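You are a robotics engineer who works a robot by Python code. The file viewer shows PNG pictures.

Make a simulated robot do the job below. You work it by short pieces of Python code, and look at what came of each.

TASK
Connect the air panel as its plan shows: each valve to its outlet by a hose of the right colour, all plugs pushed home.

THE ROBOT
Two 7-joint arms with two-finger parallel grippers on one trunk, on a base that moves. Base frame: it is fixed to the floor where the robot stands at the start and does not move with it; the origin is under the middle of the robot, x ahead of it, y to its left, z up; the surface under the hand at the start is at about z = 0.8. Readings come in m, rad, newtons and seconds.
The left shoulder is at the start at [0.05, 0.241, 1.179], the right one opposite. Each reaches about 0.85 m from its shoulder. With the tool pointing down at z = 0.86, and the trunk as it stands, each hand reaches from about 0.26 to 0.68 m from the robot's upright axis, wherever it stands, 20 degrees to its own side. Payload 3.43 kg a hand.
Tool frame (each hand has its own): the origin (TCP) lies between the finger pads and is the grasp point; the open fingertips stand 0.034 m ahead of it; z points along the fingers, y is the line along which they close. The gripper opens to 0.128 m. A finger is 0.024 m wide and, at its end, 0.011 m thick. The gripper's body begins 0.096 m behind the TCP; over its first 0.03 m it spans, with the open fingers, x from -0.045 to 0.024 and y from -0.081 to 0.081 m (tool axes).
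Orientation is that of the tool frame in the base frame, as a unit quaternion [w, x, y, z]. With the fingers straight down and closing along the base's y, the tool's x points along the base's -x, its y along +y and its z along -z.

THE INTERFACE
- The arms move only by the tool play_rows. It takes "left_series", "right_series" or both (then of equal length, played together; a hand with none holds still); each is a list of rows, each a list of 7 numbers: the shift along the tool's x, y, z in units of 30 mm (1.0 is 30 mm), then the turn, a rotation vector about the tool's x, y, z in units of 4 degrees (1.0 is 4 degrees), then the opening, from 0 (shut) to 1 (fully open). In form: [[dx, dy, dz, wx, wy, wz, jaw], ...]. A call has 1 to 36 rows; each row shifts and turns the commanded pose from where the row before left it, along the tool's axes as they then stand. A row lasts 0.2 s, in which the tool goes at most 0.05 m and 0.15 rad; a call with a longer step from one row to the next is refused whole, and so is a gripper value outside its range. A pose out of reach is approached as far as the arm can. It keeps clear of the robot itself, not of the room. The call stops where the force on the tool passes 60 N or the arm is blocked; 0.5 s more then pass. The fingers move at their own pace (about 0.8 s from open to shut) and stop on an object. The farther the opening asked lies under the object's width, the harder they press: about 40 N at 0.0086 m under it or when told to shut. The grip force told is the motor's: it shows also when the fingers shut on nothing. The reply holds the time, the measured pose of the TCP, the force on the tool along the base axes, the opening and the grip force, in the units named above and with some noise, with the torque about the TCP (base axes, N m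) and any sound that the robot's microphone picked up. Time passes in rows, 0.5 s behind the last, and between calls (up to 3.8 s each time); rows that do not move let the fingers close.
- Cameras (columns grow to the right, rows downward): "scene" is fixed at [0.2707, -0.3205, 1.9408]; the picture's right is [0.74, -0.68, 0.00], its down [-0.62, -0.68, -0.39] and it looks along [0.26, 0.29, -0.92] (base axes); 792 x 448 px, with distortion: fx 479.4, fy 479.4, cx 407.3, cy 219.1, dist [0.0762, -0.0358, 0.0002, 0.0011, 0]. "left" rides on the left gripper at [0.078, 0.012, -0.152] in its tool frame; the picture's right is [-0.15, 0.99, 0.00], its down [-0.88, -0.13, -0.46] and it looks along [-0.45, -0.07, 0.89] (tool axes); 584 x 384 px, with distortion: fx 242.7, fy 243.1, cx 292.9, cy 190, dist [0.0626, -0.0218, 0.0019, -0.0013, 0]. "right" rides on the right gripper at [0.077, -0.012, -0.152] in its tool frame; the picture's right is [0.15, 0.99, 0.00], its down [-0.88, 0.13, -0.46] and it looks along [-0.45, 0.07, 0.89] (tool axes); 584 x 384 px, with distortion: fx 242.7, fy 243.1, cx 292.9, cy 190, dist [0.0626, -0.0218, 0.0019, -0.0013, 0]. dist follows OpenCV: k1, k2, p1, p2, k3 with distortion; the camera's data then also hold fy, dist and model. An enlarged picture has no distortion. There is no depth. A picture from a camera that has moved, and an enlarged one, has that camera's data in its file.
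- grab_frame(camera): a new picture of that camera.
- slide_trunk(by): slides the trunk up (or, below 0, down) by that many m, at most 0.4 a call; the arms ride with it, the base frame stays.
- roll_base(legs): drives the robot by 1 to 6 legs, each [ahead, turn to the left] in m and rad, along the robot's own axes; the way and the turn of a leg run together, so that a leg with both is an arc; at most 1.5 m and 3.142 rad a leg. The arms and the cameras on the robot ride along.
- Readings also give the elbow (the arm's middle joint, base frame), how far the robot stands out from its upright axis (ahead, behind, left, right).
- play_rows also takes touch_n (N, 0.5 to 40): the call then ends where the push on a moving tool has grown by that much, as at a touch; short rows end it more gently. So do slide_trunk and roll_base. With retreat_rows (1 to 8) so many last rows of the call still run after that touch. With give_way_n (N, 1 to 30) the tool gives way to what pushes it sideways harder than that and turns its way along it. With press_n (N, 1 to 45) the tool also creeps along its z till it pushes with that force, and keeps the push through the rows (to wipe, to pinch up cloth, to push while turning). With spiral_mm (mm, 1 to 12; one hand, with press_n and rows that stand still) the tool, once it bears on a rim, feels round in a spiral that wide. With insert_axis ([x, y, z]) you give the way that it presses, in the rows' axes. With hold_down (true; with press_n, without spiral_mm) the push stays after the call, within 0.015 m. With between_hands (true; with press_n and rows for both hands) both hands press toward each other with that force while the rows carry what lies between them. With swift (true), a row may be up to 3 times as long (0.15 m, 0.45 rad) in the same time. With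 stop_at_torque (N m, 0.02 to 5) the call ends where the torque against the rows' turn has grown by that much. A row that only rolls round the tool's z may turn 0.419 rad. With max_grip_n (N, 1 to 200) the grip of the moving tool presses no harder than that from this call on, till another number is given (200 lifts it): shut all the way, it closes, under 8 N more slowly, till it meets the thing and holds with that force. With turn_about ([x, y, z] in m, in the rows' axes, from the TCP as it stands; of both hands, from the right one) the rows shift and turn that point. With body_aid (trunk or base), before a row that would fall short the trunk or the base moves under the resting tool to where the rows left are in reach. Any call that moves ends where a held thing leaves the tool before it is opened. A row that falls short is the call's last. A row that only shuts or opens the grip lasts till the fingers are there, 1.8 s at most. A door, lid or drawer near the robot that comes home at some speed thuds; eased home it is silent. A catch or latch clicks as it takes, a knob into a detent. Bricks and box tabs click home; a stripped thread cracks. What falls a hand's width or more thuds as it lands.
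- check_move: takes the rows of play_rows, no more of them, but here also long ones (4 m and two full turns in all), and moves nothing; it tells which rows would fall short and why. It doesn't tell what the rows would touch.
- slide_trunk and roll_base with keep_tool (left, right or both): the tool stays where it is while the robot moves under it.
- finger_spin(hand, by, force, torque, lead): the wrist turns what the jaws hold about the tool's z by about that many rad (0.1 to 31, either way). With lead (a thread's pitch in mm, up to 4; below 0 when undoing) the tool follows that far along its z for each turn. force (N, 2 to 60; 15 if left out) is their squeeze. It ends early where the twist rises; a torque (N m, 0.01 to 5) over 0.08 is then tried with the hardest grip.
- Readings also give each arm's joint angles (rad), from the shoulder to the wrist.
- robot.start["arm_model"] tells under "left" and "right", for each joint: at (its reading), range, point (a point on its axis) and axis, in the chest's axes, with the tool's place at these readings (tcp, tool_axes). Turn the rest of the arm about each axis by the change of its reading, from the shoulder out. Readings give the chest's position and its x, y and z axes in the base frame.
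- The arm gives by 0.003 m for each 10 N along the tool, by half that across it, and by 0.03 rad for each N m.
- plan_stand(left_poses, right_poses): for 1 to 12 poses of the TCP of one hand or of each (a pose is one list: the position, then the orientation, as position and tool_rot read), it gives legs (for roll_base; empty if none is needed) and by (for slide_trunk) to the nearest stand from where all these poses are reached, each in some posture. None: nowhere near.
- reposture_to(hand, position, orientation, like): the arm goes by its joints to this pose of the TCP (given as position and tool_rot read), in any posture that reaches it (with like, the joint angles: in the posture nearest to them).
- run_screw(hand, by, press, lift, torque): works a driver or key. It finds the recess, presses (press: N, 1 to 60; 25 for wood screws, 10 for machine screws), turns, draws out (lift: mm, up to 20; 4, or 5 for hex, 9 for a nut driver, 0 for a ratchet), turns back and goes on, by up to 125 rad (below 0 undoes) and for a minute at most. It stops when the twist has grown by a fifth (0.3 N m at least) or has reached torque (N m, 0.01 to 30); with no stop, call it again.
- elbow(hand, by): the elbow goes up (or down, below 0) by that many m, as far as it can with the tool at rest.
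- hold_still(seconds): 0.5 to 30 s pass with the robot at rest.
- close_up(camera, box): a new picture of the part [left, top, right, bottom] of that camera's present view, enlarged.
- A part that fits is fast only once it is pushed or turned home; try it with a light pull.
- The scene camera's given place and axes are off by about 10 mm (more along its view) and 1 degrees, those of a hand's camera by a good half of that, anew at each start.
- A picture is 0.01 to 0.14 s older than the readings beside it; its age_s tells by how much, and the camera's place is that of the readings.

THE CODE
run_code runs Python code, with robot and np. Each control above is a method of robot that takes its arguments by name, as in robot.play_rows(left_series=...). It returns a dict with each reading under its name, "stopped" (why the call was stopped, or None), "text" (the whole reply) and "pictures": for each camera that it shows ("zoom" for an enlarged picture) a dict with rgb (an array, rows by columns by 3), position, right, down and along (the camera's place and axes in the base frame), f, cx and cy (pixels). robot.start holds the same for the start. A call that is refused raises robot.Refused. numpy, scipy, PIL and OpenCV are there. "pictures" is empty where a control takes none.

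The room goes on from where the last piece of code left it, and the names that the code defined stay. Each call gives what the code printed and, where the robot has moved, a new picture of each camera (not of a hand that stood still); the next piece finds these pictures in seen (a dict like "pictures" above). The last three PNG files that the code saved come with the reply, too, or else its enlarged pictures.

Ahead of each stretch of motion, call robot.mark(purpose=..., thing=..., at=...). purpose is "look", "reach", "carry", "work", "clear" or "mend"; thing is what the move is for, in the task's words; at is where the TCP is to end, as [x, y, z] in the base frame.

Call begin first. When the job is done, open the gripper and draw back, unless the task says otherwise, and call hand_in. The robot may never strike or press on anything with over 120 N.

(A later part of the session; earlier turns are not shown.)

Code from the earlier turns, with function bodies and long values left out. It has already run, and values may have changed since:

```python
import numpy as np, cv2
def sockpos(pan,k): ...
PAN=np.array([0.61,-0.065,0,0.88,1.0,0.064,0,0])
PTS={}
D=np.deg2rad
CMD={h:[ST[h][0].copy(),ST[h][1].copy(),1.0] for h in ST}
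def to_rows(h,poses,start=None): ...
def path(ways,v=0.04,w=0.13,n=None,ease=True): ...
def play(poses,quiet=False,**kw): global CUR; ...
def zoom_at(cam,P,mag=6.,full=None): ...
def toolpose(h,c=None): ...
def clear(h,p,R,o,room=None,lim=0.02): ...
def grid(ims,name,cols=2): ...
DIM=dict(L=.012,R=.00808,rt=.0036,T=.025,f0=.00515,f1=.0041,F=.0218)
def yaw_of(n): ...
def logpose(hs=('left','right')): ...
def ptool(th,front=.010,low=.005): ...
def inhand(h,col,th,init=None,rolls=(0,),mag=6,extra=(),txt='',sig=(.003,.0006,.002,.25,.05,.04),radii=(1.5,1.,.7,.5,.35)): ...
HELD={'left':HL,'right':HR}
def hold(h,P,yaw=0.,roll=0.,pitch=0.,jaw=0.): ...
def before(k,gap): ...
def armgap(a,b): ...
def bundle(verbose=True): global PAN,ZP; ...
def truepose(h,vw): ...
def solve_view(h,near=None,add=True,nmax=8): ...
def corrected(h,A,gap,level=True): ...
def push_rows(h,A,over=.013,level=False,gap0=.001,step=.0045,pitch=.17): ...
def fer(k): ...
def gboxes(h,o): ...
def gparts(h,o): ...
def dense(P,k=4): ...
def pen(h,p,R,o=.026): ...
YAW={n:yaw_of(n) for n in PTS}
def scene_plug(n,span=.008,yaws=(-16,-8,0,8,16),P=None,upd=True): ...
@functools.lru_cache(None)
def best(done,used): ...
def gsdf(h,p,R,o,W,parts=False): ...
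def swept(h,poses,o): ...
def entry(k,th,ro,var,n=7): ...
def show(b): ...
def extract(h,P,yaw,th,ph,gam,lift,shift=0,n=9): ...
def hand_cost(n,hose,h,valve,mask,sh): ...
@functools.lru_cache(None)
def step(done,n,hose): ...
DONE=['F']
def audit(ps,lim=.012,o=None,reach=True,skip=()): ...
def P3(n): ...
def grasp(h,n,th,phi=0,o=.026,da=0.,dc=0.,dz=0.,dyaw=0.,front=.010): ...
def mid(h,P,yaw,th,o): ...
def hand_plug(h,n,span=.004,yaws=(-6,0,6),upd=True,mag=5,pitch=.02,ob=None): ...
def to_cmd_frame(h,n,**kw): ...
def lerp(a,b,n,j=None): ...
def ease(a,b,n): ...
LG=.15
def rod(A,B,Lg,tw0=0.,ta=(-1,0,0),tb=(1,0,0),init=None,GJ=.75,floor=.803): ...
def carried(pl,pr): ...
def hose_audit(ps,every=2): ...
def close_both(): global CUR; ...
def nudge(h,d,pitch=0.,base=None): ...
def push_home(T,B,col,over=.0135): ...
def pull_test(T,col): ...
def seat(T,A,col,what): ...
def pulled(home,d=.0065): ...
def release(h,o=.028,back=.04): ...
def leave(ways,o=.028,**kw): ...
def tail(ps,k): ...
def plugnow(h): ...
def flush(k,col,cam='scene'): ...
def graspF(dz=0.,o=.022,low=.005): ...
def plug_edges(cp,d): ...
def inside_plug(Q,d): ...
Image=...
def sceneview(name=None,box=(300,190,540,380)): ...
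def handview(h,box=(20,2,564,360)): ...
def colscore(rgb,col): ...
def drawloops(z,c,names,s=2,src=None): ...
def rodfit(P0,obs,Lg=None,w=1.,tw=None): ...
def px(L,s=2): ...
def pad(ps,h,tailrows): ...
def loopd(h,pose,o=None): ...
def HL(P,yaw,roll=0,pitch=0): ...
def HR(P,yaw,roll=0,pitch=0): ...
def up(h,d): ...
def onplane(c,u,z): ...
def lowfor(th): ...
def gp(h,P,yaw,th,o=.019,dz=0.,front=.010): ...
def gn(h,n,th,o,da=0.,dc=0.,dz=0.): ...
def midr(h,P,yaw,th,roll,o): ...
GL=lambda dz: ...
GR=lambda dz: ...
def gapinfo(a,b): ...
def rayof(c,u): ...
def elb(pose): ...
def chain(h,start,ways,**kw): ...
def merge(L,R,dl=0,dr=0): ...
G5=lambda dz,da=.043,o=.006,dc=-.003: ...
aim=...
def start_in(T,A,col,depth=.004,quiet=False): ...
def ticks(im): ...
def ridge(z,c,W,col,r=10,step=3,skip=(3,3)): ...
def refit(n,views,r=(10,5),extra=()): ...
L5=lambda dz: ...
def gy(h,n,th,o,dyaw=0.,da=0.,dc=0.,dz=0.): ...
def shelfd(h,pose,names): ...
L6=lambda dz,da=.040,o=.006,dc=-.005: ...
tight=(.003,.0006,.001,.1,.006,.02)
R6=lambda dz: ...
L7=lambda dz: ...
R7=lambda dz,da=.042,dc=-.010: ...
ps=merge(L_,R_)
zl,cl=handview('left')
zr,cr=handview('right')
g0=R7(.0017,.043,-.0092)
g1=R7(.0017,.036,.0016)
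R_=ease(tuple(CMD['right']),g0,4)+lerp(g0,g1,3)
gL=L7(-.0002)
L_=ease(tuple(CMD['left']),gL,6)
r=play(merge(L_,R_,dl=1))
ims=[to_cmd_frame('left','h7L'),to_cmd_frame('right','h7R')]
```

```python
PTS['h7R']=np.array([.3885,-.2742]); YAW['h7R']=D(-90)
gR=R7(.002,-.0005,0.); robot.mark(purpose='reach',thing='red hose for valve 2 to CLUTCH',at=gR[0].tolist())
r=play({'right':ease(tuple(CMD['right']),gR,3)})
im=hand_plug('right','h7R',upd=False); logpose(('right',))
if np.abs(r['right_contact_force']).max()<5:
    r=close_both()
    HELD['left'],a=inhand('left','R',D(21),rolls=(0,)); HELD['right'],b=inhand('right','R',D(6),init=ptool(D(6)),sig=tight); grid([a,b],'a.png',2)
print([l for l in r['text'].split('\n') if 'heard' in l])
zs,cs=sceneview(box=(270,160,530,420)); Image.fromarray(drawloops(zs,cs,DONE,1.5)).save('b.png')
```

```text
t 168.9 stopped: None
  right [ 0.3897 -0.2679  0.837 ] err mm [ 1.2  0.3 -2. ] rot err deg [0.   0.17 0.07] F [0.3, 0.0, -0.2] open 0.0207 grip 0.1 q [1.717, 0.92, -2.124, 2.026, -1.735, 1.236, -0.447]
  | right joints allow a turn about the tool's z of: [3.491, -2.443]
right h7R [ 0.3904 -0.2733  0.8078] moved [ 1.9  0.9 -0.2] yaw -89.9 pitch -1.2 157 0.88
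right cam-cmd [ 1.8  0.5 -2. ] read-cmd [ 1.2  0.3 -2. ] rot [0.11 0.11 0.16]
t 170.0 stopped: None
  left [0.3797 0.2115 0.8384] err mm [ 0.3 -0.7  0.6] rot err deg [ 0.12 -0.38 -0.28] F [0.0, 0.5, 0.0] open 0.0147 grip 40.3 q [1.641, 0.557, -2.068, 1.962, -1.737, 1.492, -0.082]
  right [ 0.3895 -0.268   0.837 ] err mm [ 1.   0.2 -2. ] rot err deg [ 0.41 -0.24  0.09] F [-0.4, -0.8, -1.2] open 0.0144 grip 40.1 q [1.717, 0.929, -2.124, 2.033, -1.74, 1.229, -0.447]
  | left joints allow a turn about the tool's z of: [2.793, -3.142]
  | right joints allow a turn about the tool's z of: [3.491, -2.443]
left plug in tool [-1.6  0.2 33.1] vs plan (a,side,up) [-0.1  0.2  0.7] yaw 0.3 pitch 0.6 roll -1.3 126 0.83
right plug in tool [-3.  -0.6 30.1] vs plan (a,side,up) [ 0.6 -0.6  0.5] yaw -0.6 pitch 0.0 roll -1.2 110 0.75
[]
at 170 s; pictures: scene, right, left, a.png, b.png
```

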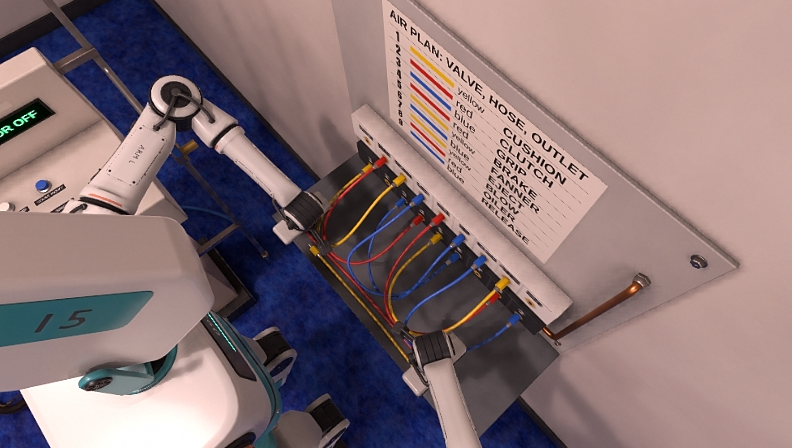

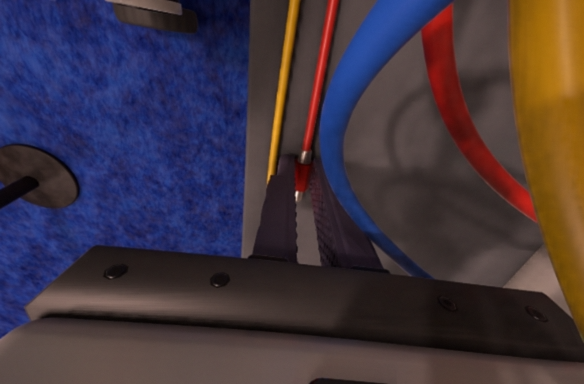

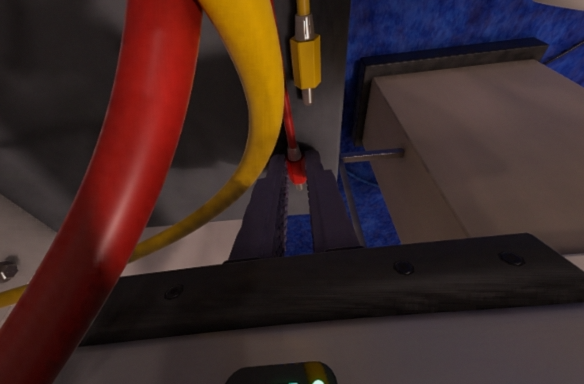

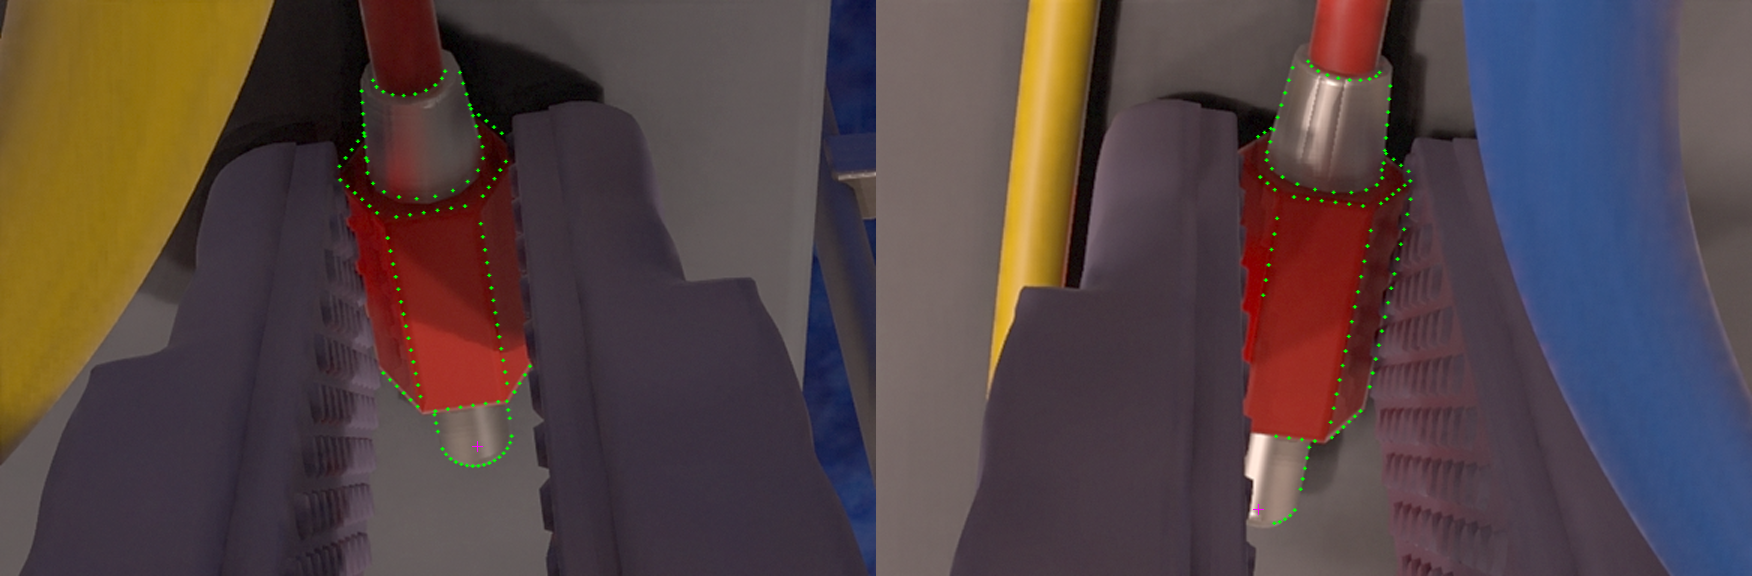

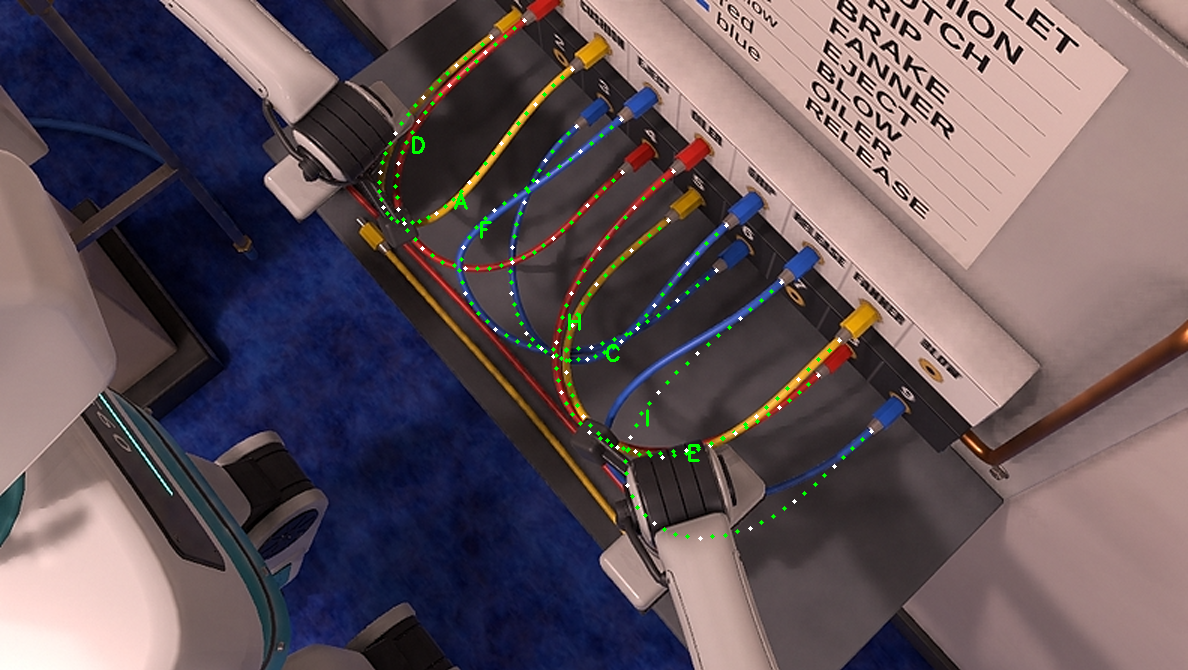

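```python
cL,yL=plugnow('left'); cR,yR=plugnow('right'); print(cL,yL,cR,yR,np.linalg.norm(cL-cR))
WL=[HL(cL+[0,-.003,.012],yL),HL(cL+[0,-.007,.046],yL),HL(cL+[0,-.011,.082],yL-4)]
WR=[HR(cR+[0,0,.011],yR,0,-6),HR(cR+[-.006,0,.04],yR,0,-7),HR(cR+[-.028,0,.072],yR+4,0,-5)]
ps1=path({'left':WL,'right':WR},v=.028,w=.10)
for i in range(len(ps1['left'])):
    c=[ps1[h][i][0]+ps1[h][i][1]@HELD[h][0] for h in('left','right')]; print(i,round(np.linalg.norm(c[0]-c[1]),4),elb(ps1['left'][i]),loopd('left',ps1['left'][i]),loopd('right',ps1['right'][i]))
keep={h:CMD[h] for h in CMD}
for h in ps1: CMD[h]=list(ps1[h][-1])
RL=-18
WL2=[HL((.385,.208,.915),74),HL((.412,.2,.942),55),HL((.452,.188,.955),35),HL((.49,.17,.956),17,-4),HL((.52,.148,.945),6,-12),HL((.541,.127,.931),1,RL),HL(before('V2',.009),0,RL)]
WR2=[HR((.338,-.262,.905),-66),HR((.332,-.22,.97),-46),HR((.345,-.16,1.03),-32),HR((.365,-.11,1.05),-24),HR((.378,-.085,1.053),-20),HR((.386,-.075,1.054),-18),HR((.39,-.07,1.055),-18)]
ps2=path({'left':WL2,'right':WR2},v=.04,w=.125); audit(ps2,reach=False)
for h in keep: CMD[h]=keep[h]
print(robot.check_move(**{h+'_series':to_rows(h,ps1[h]+ps2[h]) for h in ps1})['text'])
for i in range(len(ps2['left'])): print(i,elb(ps2['left'][i]),gapinfo(ps2['left'][i],ps2['right'][i])[0],loopd('left',ps2['left'][i]),loopd('right',ps2['right'][i]))
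hose_audit(ps2,2)
P,_=carried(ps2['left'][-1],ps2['right'][-1]); print(P[::2].round(3).tolist())
for tw in(2*np.pi+D(12),-2*np.pi+D(12),2*np.pi-D(12),-2*np.pi-D(12)):
    Q=rod(fer('V2'),fer('O1'),LG,tw,init=None); print(round(np.rad2deg(tw)),Q[::3].round(3).tolist())
```

```text
[0.3784 0.2255 0.8074] 93.96713880395974 [ 0.3879 -0.2743  0.8094] -90.56096980126516 0.49997330118629224
0 0.4986 72 {'D': {'body': 17, 'cam': 11, 'stalk': 18, 'wrist': 10}, 'A': {'f3': 11, 'body': 9, 'cam': -8, 'stalk': 17, 'wrist': 24}} {'E': {'body': 15, 'cam': 19, 'stalk': 27, 'wrist': 17}, 'H': {'body': 27}, 'I': {'f3': -16, 'body': 4, 'cam': 4, 'stalk': 17, 'wrist': 21}}
1 0.4958 73 {'D': {'body': 11, 'cam': 24, 'stalk': 31, 'wrist': 13}, 'A': {'f3': 14, 'body': 25, 'cam': -4, 'stalk': 27}} {'E': {'body': 15, 'wrist': 24}, 'I': {'f3': -14, 'body': 20, 'cam': 19}}
2 0.4927 76 {'D': {'body': 12, 'wrist': 21}, 'A': {'f3': 21, 'cam': 15}} {'E': {'body': 17, 'wrist': 31}, 'I': {'f1': 19, 'f3': -11}}
3 0.4902 77 {'D': {'body': 16}, 'A': {'f1': 29, 'f3': 26}} {'E': {'body': 16}, 'I': {'f1': 5, 'f3': -5}}
4 0.4893 78 {'D': {'body': 17}, 'A': {'f1': 31, 'f3': 29}} {'E': {'body': 22}, 'I': {'f1': 5, 'f3': 0}}
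left 16 rows; room {} loops {'D': (1, 'f3', 15)}
right 16 rows; room {} loops {'I': (4, 'f3', 0)}
hand gap 0.143 at 11
every row is in reach
0 78 (216, 'cam', 'cam') {'D': {'body': 17}, 'A': {'f1': 31, 'f3': 30}} {'E': {'body': 25}, 'I': {'f1': 10, 'f3': 4}}
1 78 (209, 'cam', 'cam') {'D': {'body': 22}, 'A': {'f1': 31}} {'I': {'f1': 17, 'f3': 11}}
2 77 (205, 'cam', 'cam') {'D': {'body': 31}, 'A': {'f1': 30}} {'I': {'f1': 22, 'f3': 17}}
3 76 (204, 'cam', 'cam') {'A': {'f1': 28}} {'I': {'f1': 23, 'f3': 23}}
4 74 (205, 'cam', 'cam') {'A': {'f1': 26}} {'I': {'f1': 19}}
5 72 (207, 'cam', 'cam') {'A': {'f1': 26}} {'I': {'f1': 21}}
6 69 (202, 'cam', 'body') {'D': {'f3': 31}, 'A': {'f1': 28}} {'I': {'f1': 29}}
7 67 (184, 'wrist', 'body') {'D': {'f3': 26}} {}
8 64 (167, 'wrist', 'body') {'D': {'f1': 27, 'f3': 21}} {}
9 59 (154, 'wrist', 'body') {'D': {'f1': 23, 'f3': 17}} {}
10 52 (146, 'wrist', 'body') {'D': {'f1': 20, 'f3': 13}} {}
11 44 (142, 'wrist', 'body') {'D': {'f1': 18, 'f3': 9}, 'A': {'f1': 31}} {}
12 35 (147, 'wrist', 'body') {'D': {'f1': 21, 'f3': 6}, 'A': {'f1': 24}} {}
13 28 (155, 'wrist', 'body') {'D': {'f1': 30, 'f3': 4}, 'A': {'f1': 20}} {}
14 29 (162, 'body', 'body') {'D': {'f3': 2, 'body': 31}, 'A': {'f1': 31}} {}
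15 41 (158, 'wrist', 'body') {'D': {'f3': 1, 'body': 19}} {}
0 span 0.446 low [ 0.353 -0.029  0.848] mid [ 0.353 -0.029  0.848] minx 0.345 {'C': 0.075, 'E': 0.085, 'F': 0.088, 'H': 0.07, 'D': 0.049, 'A': 0.033, 'I': 0.052}
2 span 0.436 low [ 0.312 -0.045  0.863] mid [ 0.316 -0.025  0.863] minx 0.307 {'C': 0.098, 'E': 0.096, 'F': 0.099, 'H': 0.087, 'D': 0.047, 'A': 0.027, 'I': 0.056}
4 span 0.416 low [ 0.286 -0.014  0.89 ] mid [ 0.286 -0.014  0.89 ] minx 0.275 {'C': 0.121, 'E': 0.088, 'F': 0.106, 'H': 0.091, 'D': 0.046, 'A': 0.026, 'I': 0.054}
6 span 0.387 low [0.287 0.04  0.919] mid [0.269 0.003 0.921] minx 0.255 {'C': 0.135, 'E': 0.081, 'F': 0.111, 'H': 0.094, 'D': 0.041, 'A': 0.028, 'I': 0.066}
8 span 0.354 low [0.3   0.076 0.936] mid [0.265 0.026 0.944] minx 0.25 {'C': 0.124, 'E': 0.1, 'F': 0.116, 'H': 0.1, 'D': 0.035, 'A': 0.03, 'I': 0.09}
10 span 0.322 low [0.326 0.108 0.94 ] mid [0.27  0.049 0.951] minx 0.254 {'C': 0.118, 'E': 0.119, 'F': 0.121, 'H': 0.096, 'D': 0.031, 'A': 0.028, 'I': 0.109}
12 span 0.294 low [0.346 0.119 0.936] mid [0.283 0.068 0.95 ] minx 0.264 {'C': 0.108, 'E': 0.129, 'F': 0.12, 'H': 0.09, 'D': 0.028, 'A': 0.02, 'I': 0.123}
14 span 0.277 low [0.376 0.113 0.919] mid [0.307 0.073 0.938] minx 0.281 {'C': 0.069, 'E': 0.134, 'F': 0.105, 'H': 0.084, 'D': 0.024, 'A': 0.006, 'I': 0.133}
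[[0.534, 0.121, 0.926], [0.492, 0.121, 0.923], [0.451, 0.12, 0.918], [0.41, 0.115, 0.915], [0.37, 0.104, 0.917], [0.334, 0.087, 0.927], [0.306, 0.062, 0.946], [0.291, 0.034, 0.971], [0.29, 0.004, 1.0], [0.305, -0.023, 1.027], [0.333, -0.047, 1.047], [0.37, -0.063, 1.055]]
372 [[0.556, 0.121, 0.926], [0.494, 0.121, 0.922], [0.442, 0.118, 0.891], [0.455, 0.12, 0.837], [0.506, 0.132, 0.859], [0.515, 0.144, 0.919], [0.511, 0.159, 0.979], [0.536, 0.178, 1.03]]
-348 [[0.556, 0.121, 0.926], [0.496, 0.128, 0.912], [0.437, 0.14, 0.898], [0.382, 0.153, 0.919], [0.371, 0.163, 0.977], [0.413, 0.17, 1.021], [0.473, 0.176, 1.035], [0.535, 0.18, 1.036]]
348 [[0.556, 0.121, 0.926], [0.494, 0.112, 0.923], [0.437, 0.109, 0.899], [0.413, 0.148, 0.863], [0.445, 0.195, 0.874], [0.476, 0.2, 0.927], [0.497, 0.188, 0.984], [0.536, 0.181, 1.031]]
-372 [[0.556, 0.121, 0.926], [0.496, 0.129, 0.912], [0.437, 0.142, 0.898], [0.381, 0.153, 0.919], [0.371, 0.16, 0.978], [0.413, 0.166, 1.021], [0.473, 0.174, 1.035], [0.535, 0.18, 1.036]]
at 170 s; pictures: scene
```

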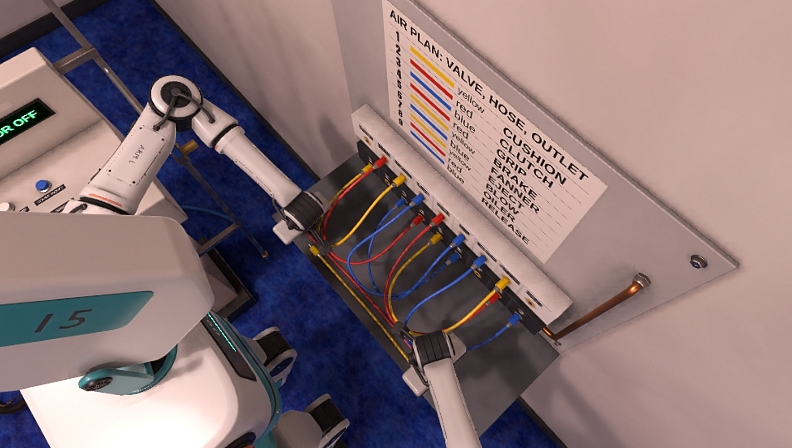

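```python
WL2[4]=HL((.523,.147,.945),6,-11)
ps=path({'left':WL+WL2,'right':WR+WR2},v=.036,w=.12); audit(ps)
print([round(np.linalg.norm(ps['left'][i][0]+ps['left'][i][1]@HELD['left'][0]-ps['right'][i][0]-ps['right'][i][1]@HELD['right'][0]),4) for i in range(6)],min(elb(p) for p in ps['left']))
robot.mark(purpose='carry',thing='red hose to valve 2',at=WL2[-1][0].tolist())
r=play(ps); print([l for l in r['text'].split('\n') if 'heard' in l],r['left_elbow'],r['robot x, y, heading'])
if not r['stopped']: AL=aim('left','V2','R'); grid(AL['ims'],'a.png')
zs,cs=sceneview(box=(250,130,530,400)); Image.fromarray(drawloops(zs,cs,DONE,1.5)).save('b.png')
```

```text
left 20 rows; room {'finger-shelf': (7.1, 0)} loops {'A': (-8, 'cam', 0), 'D': (1, 'f3', 19)}
right 20 rows; room {'finger-shelf': (10.2, 0)} loops {'I': (-15, 'f3', 0)}
hand gap 0.143 at 15
every row is in reach
[np.float64(0.4982), np.float64(0.4944), np.float64(0.4907), np.float64(0.4879), np.float64(0.4839), np.float64(0.4781)] 30
t 174.5 stopped: None
  left [0.5413 0.1309 0.9564] err mm [-0.8  0.8  1.7] rot err deg [-0.02 -0.22 -0.23] F [0.0, -0.6, 0.2] open 0.0147 grip 39.8 q [1.703, 0.764, -1.787, 1.796, -1.677, 0.983, -2.014]
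  right [ 0.385  -0.0699  1.0828] err mm [ 0.6 -2.3 -1.8] rot err deg [ 0.56 -0.16 -0.27] F [-0.3, 0.5, -1.1] open 0.0144 grip 40.3 q [2.098, 0.447, -1.689, 1.913, -1.19, 1.536, -1.405]
  | left joints allow a turn about the tool's z of: [0.873, -5.061]
  | right joints allow a turn about the tool's z of: [5.061, -1.571]
[] [0.2884, 0.4413, 1.2067] [0.0032, -0.0036, 0.002]
left V2 rings 0 None true-cmd [-0.9 -1.5  0.2] | tip-socket hand [-9.2 -1.8 -0.7] both [-9.1 -1.9 -0.8] axis deg [-0.5 -1.2] inl 0.89 0.69 moved in hand [ 0.8 -0.1 -0.5]
at 174 s; pictures: scene, right, left, a.png, b.png
```

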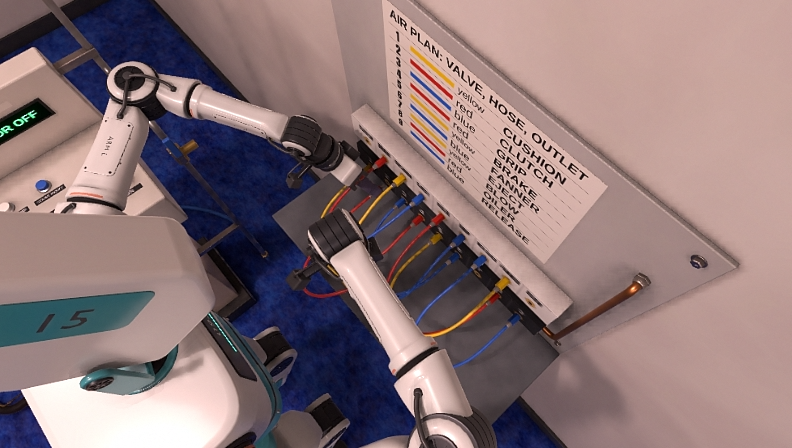

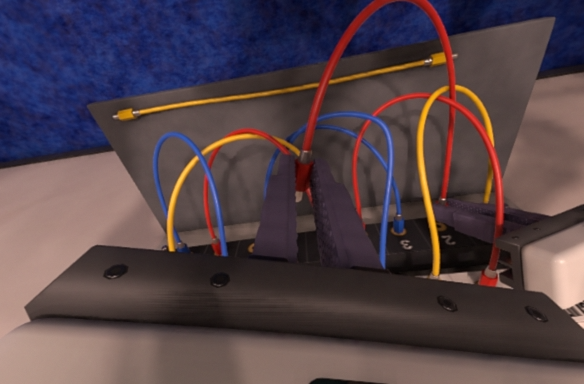

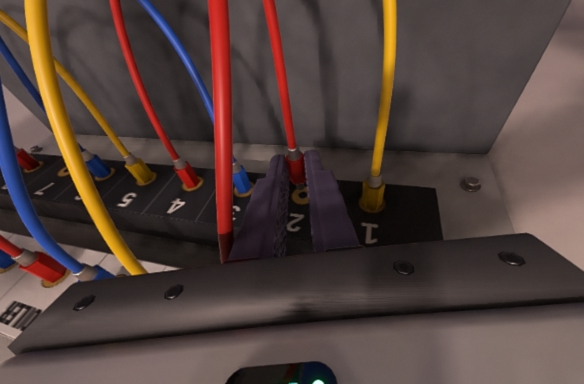

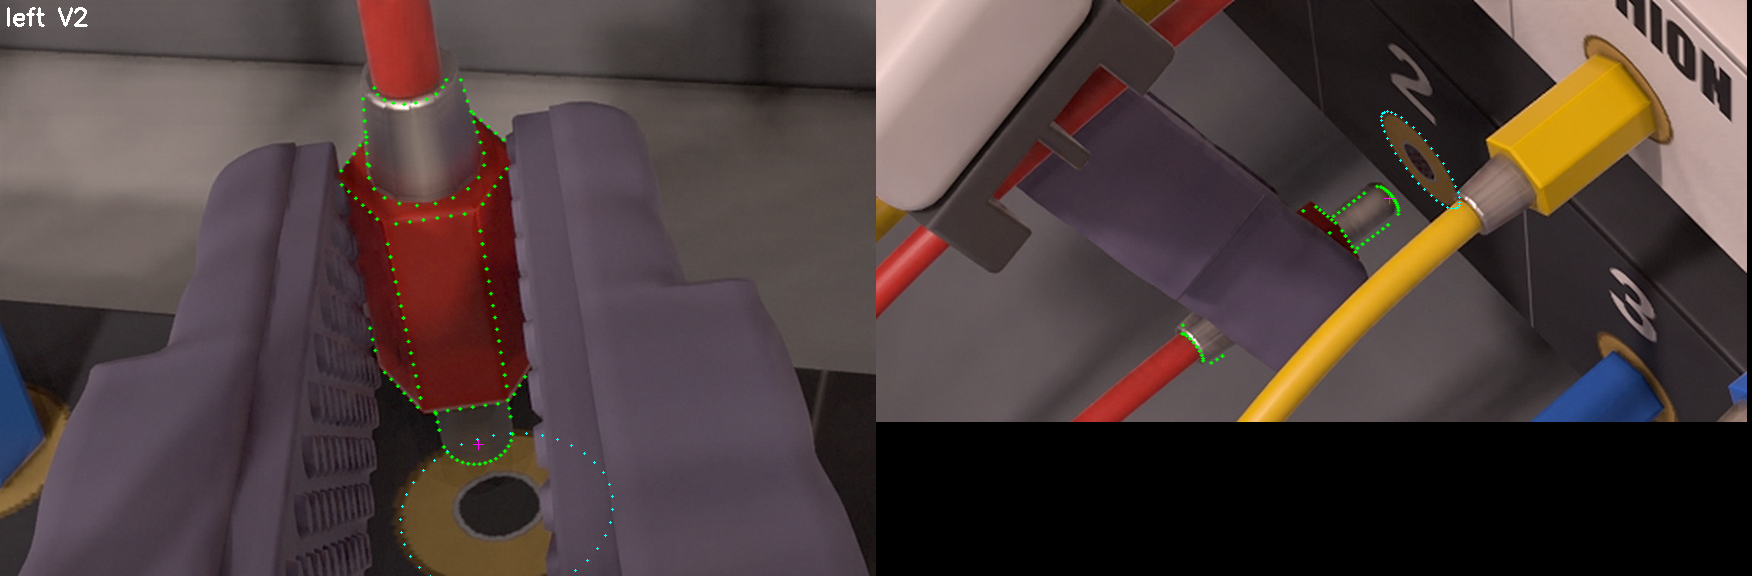

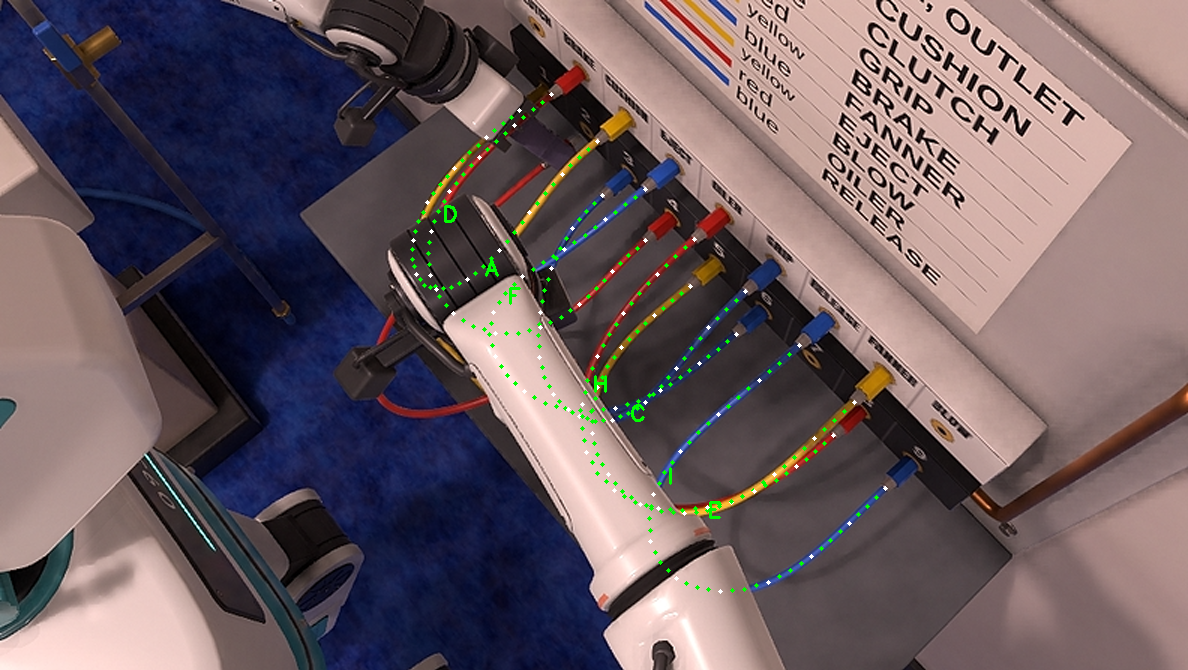

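```python
AL['e']=np.array([-.0091,-.00115,-.0008]); AL['axis']=np.array([1.,0,-.008])
ok,B=seat({'left':'V2'},{'left':AL},'R','red hose in valve 2')
```

```text
t 175.8 stopped: None
  left [0.5539 0.1302 0.9555] err mm [-1.8 -1.1 -0. ] rot err deg [ 0.06  0.24 -0.17] F [-1.8, 0.0, -1.1] open 0.0147 grip 40.3 q [1.696, 0.742, -1.778, 1.738, -1.649, 0.986, -2.056]
  | left joints allow a turn about the tool's z of: [0.873, -5.061]
left V2 rings 0 None true-cmd [-1.8 -0.7 -0.3] | tip-socket hand [ 3.2 -0.3 -1.3] both [ 2.5 -0.1 -0.7] axis deg [-1.  -2.5] inl 0.8 0.72 moved in hand [-0.9  0.1  0.4]
t 177.3 stopped: None
  left [0.5644 0.131  0.9548] err mm [-14.3  -0.2  -0.3] rot err deg [ 0.33  2.03 -0.8 ] F [-28.0, 5.2, 2.9] open 0.0147 grip 39.7 q [1.714, 0.705, -1.81, 1.672, -1.609, 0.97, -2.094]
  | left joints allow a turn about the tool's z of: [0.873, -5.061]
  | heard: snap
left V2 rings 0 None true-cmd [-13.   -0.9  -1.1] | tip-socket hand [15.1  0.1 -1.4] both [15.1  0.1 -1.4] axis deg [-0.2 -0.4] inl 0.82 0.82 moved in hand [ 0.7 -0.1 -0.3]
   (hand camera only) [14.5  0.3 -0.7]
t 178.3 stopped: None
  left [0.5632 0.1302 0.9554] err mm [ 3.6 -1.1 -0.1] rot err deg [ 0.17 -0.29  0.05] F [10.0, -0.7, -5.7] open 0.0147 grip 39.9 q [1.717, 0.724, -1.81, 1.712, -1.642, 0.962, -2.061]
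  | left joints allow a turn about the tool's z of: [0.873, -5.061]
left V2 rings 0 None true-cmd [ 4.5 -1.5 -1.3] | tip-socket hand [13.8 -0.2 -0.7] both [13.8 -0.2 -0.7] axis deg [0.1 0.1] inl 0.81 0.81 moved in hand [ 0.7 -0.  -0.2]
   (hand camera only) [13.2  0.   0. ]
RESULT {'left': 'V2'} snaps 1, holds
at 178 s; pictures: scene, left, a.png
```

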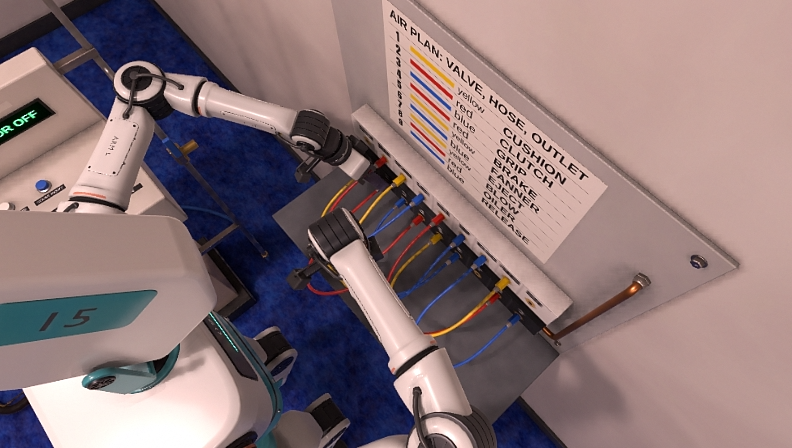

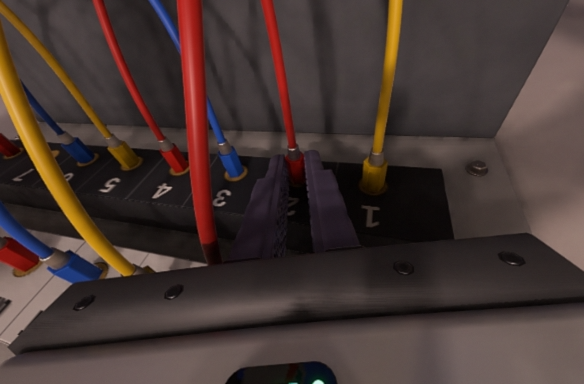

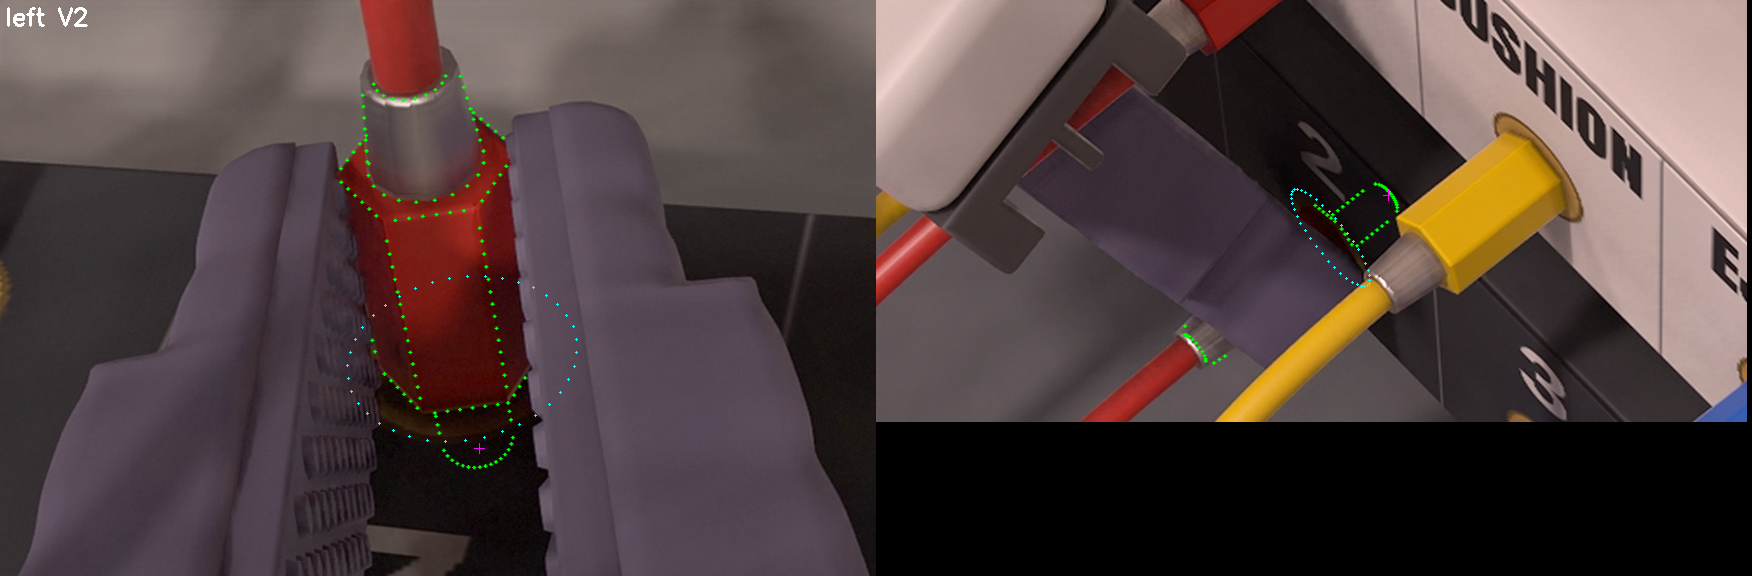

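```python
rel=release('left',.023)[0]
L_=[rel,rel]+chain('left',rel,[midr('left',(.560,.135,.956),0,21,-15,.023),midr('left',(.542,.168,1.0),0,18,-6,.023),midr('left',(.542,.225,1.05),0,9,0,.024),midr('left',(.552,.272,1.062),0,4,0,.026)],v=.04,w=.12)
R_=path({'right':[HR((.405,.0,1.068),-12,6),HR((.435,.09,1.075),-5,18),HR((.478,.158,1.066),0,29),HR((.525,.179,1.043),0,31),HR(before('O1',.009),0,31)]},v=.036,w=.12)['right']
ps=merge(L_,R_,dr=4); print(len(L_),len(R_))
audit(tail(ps,2),reach=False); print(robot.check_move(**{h+'_series':to_rows(h,ps[h]) for h in ps})['text'])
for i in range(len(ps['left'])): print(i,elb(ps['left'][i]),gapinfo(ps['left'][i],ps['right'][i])[0],loopd('left',ps['left'][i]),loopd('right',ps['right'][i]))
g=HR(before('O1',-.0265),0,31); print(robot.check_move(left_series=to_rows('left',ps['left']+[ps['left'][-1]]),right_series=to_rows('right',ps['right']+[g]))['text'],gapinfo(ps['left'][-1],g)[0])
g=HR(before('O1',-.013),0,31); print(clear('right',g[0],g[1],.015,lim=.03),loopd('right',g))
```

```text
9 10
left 12 rows; room {} loops {'D': (0, 'f3', 0), 'D!': (7, 'f3', 0)}
right 12 rows; room {} loops {}
hand gap 0.041 at 11
every row is in reach
0 52 (166, 'wrist', 'body') {'D': {'f3': 1, 'body': 14}, 'A': {'f1': 31, 'f3': 31}} {}
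1 52 (166, 'wrist', 'body') {'D': {'f3': 1, 'body': 14}, 'A': {'f1': 31, 'f3': 31}} {}
2 45 (158, 'body', 'body') {'D': {'f3': 0}, 'A': {'f1': 30}} {}
3 41 (145, 'body', 'body') {'D': {'f1': 15, 'f3': 3}} {}
4 45 (128, 'body', 'body') {'D': {'f1': 24, 'f3': 21}} {}
5 51 (114, 'body', 'body') {} {}
6 55 (115, 'body', 'body') {} {}
7 54 (125, 'body', 'body') {} {}
8 54 (118, 'body', 'body') {} {}
9 54 (91, 'body', 'body') {} {}
10 54 (65, 'body', 'body') {} {}
11 54 (45, 'body', 'body') {} {}
12 54 (39, 'body', 'body') {} {'D': {'f3': 30}}
13 54 (39, 'body', 'body') {} {'D': {'f1': 30, 'f3': 27}}
every row is in reach (40, 'body', 'body')
{'finger-oblock': 2.8, 'lump-wall': 16.6, 'wrist-wall': 27.6} {'D': {'f1': 30, 'f3': 26}}
at 178 s; pictures: scene
```

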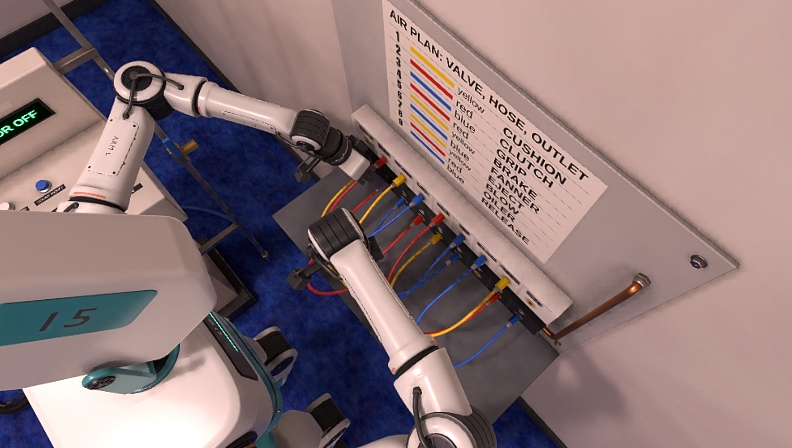

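```python
robot.mark(purpose='carry',thing='red hose to CLUTCH',at=R_[-1][0].tolist())
r=play(ps); print([l for l in r['text'].split('\n') if 'heard' in l],r['left_elbow'])
if not r['stopped']:
    AR=aim('right','O1','R'); grid(AR['ims'],'a.png')
zs,cs=sceneview(box=(250,100,530,380)); Image.fromarray(drawloops(zs,cs,DONE,1.5)).save('b.png')
```

```text
t 181.6 stopped: None
  left [0.5468 0.2696 1.091 ] err mm [-0.9 -2.4  0.7] rot err deg [ 0.24 -0.13 -0.22] F [1.4, 0.5, 0.4] open 0.0265 grip 0.0 q [1.979, 0.71, -1.752, 1.342, -1.335, 1.669, -2.524]
  right [0.5487 0.1659 1.0611] err mm [-0.4 -0.  -0.1] rot err deg [ 0.09 -0.03  0.26] F [0.1, -0.9, 0.0] open 0.0144 grip 40.1 q [1.717, -0.065, -1.524, 0.958, -1.278, 1.164, -2.128]
  | left joints allow a turn about the tool's z of: [0.349, -5.76]
  | right joints allow a turn about the tool's z of: [5.585, -0.873]
[] [0.2796, 0.4269, 1.2741]
right O1 rings 0 None true-cmd [-0.6  1.  -0.9] | tip-socket hand [-9.1  1.9 -1.5] both [-9.1  1.9 -1.5] axis deg [0.3 0.6] inl 0.83 0.83 moved in hand [ 0.5  0.6 -0.9]
   (hand camera only) [-9.1  1.9 -1.5]
at 182 s; pictures: scene, right, left, a.png, b.png
```

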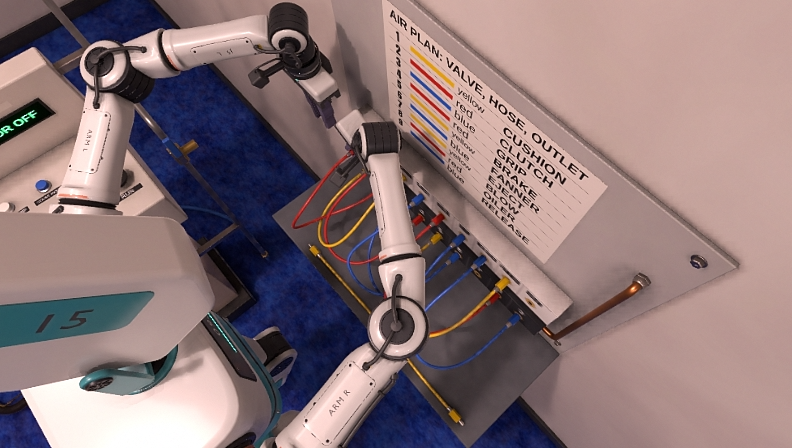

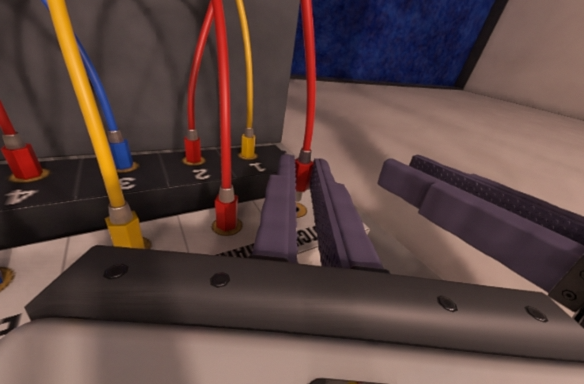

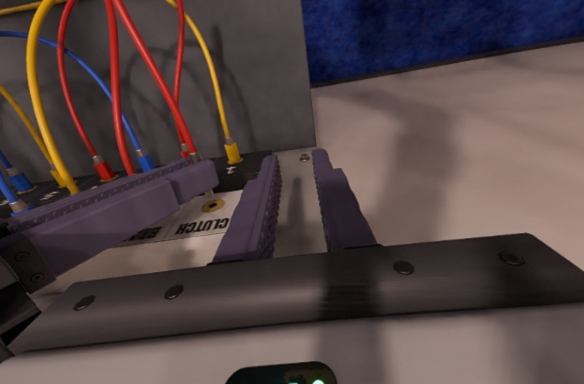

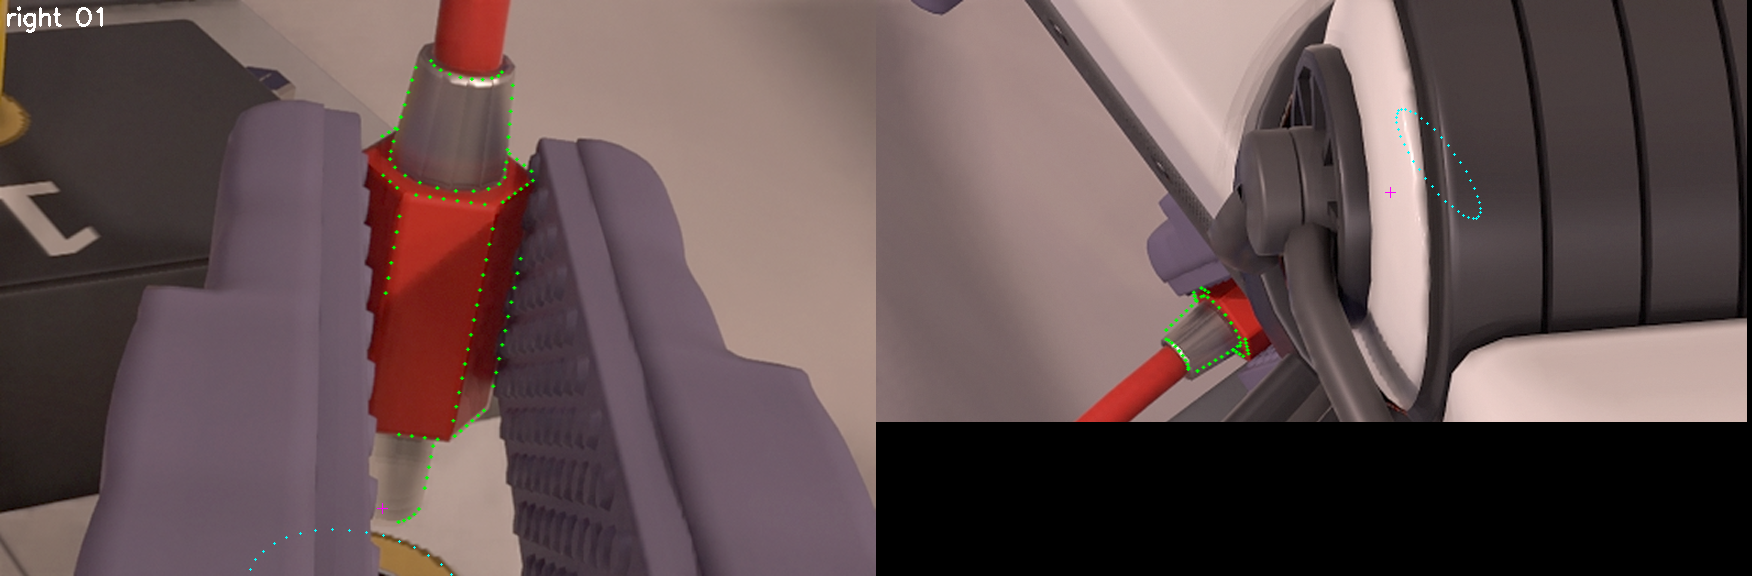

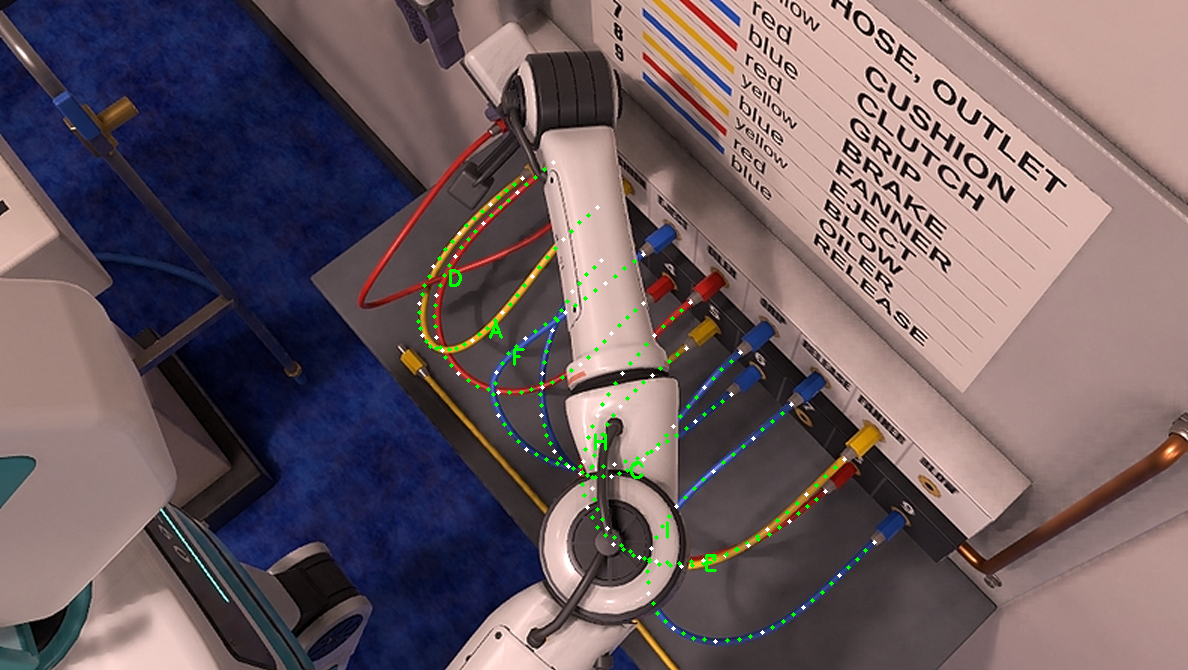

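```python
import inspect
SF=robot.grab_frame(camera='scene')['pictures']['scene']
S=sockpos(PAN,'O1'); print(S,DIM)
zl=zoom_at('left',S-[.005,0,0],6); zr=zoom_at('right',S-[.005,0,0],6); zs=zoom_at('scene',S-[.005,0,0],12,SF)
ims=[]
for cam,z in(('left',zl),('right',zr),('scene',zs)):
    if z is None: print(cam,'none'); continue
    im=z['rgb'].copy(); ims.append(cv2.resize(im,None,fx=1.5,fy=1.5,interpolation=cv2.INTER_CUBIC) if cam!='scene' else im)
grid(ims,'a.png')
```

```text
[0.5892 0.1807 1.0356] {'L': 0.012, 'R': 0.00808, 'rt': 0.0036, 'T': 0.025, 'f0': 0.00515, 'f1': 0.0041, 'F': 0.0215}
at 182 s; pictures: a.png
```

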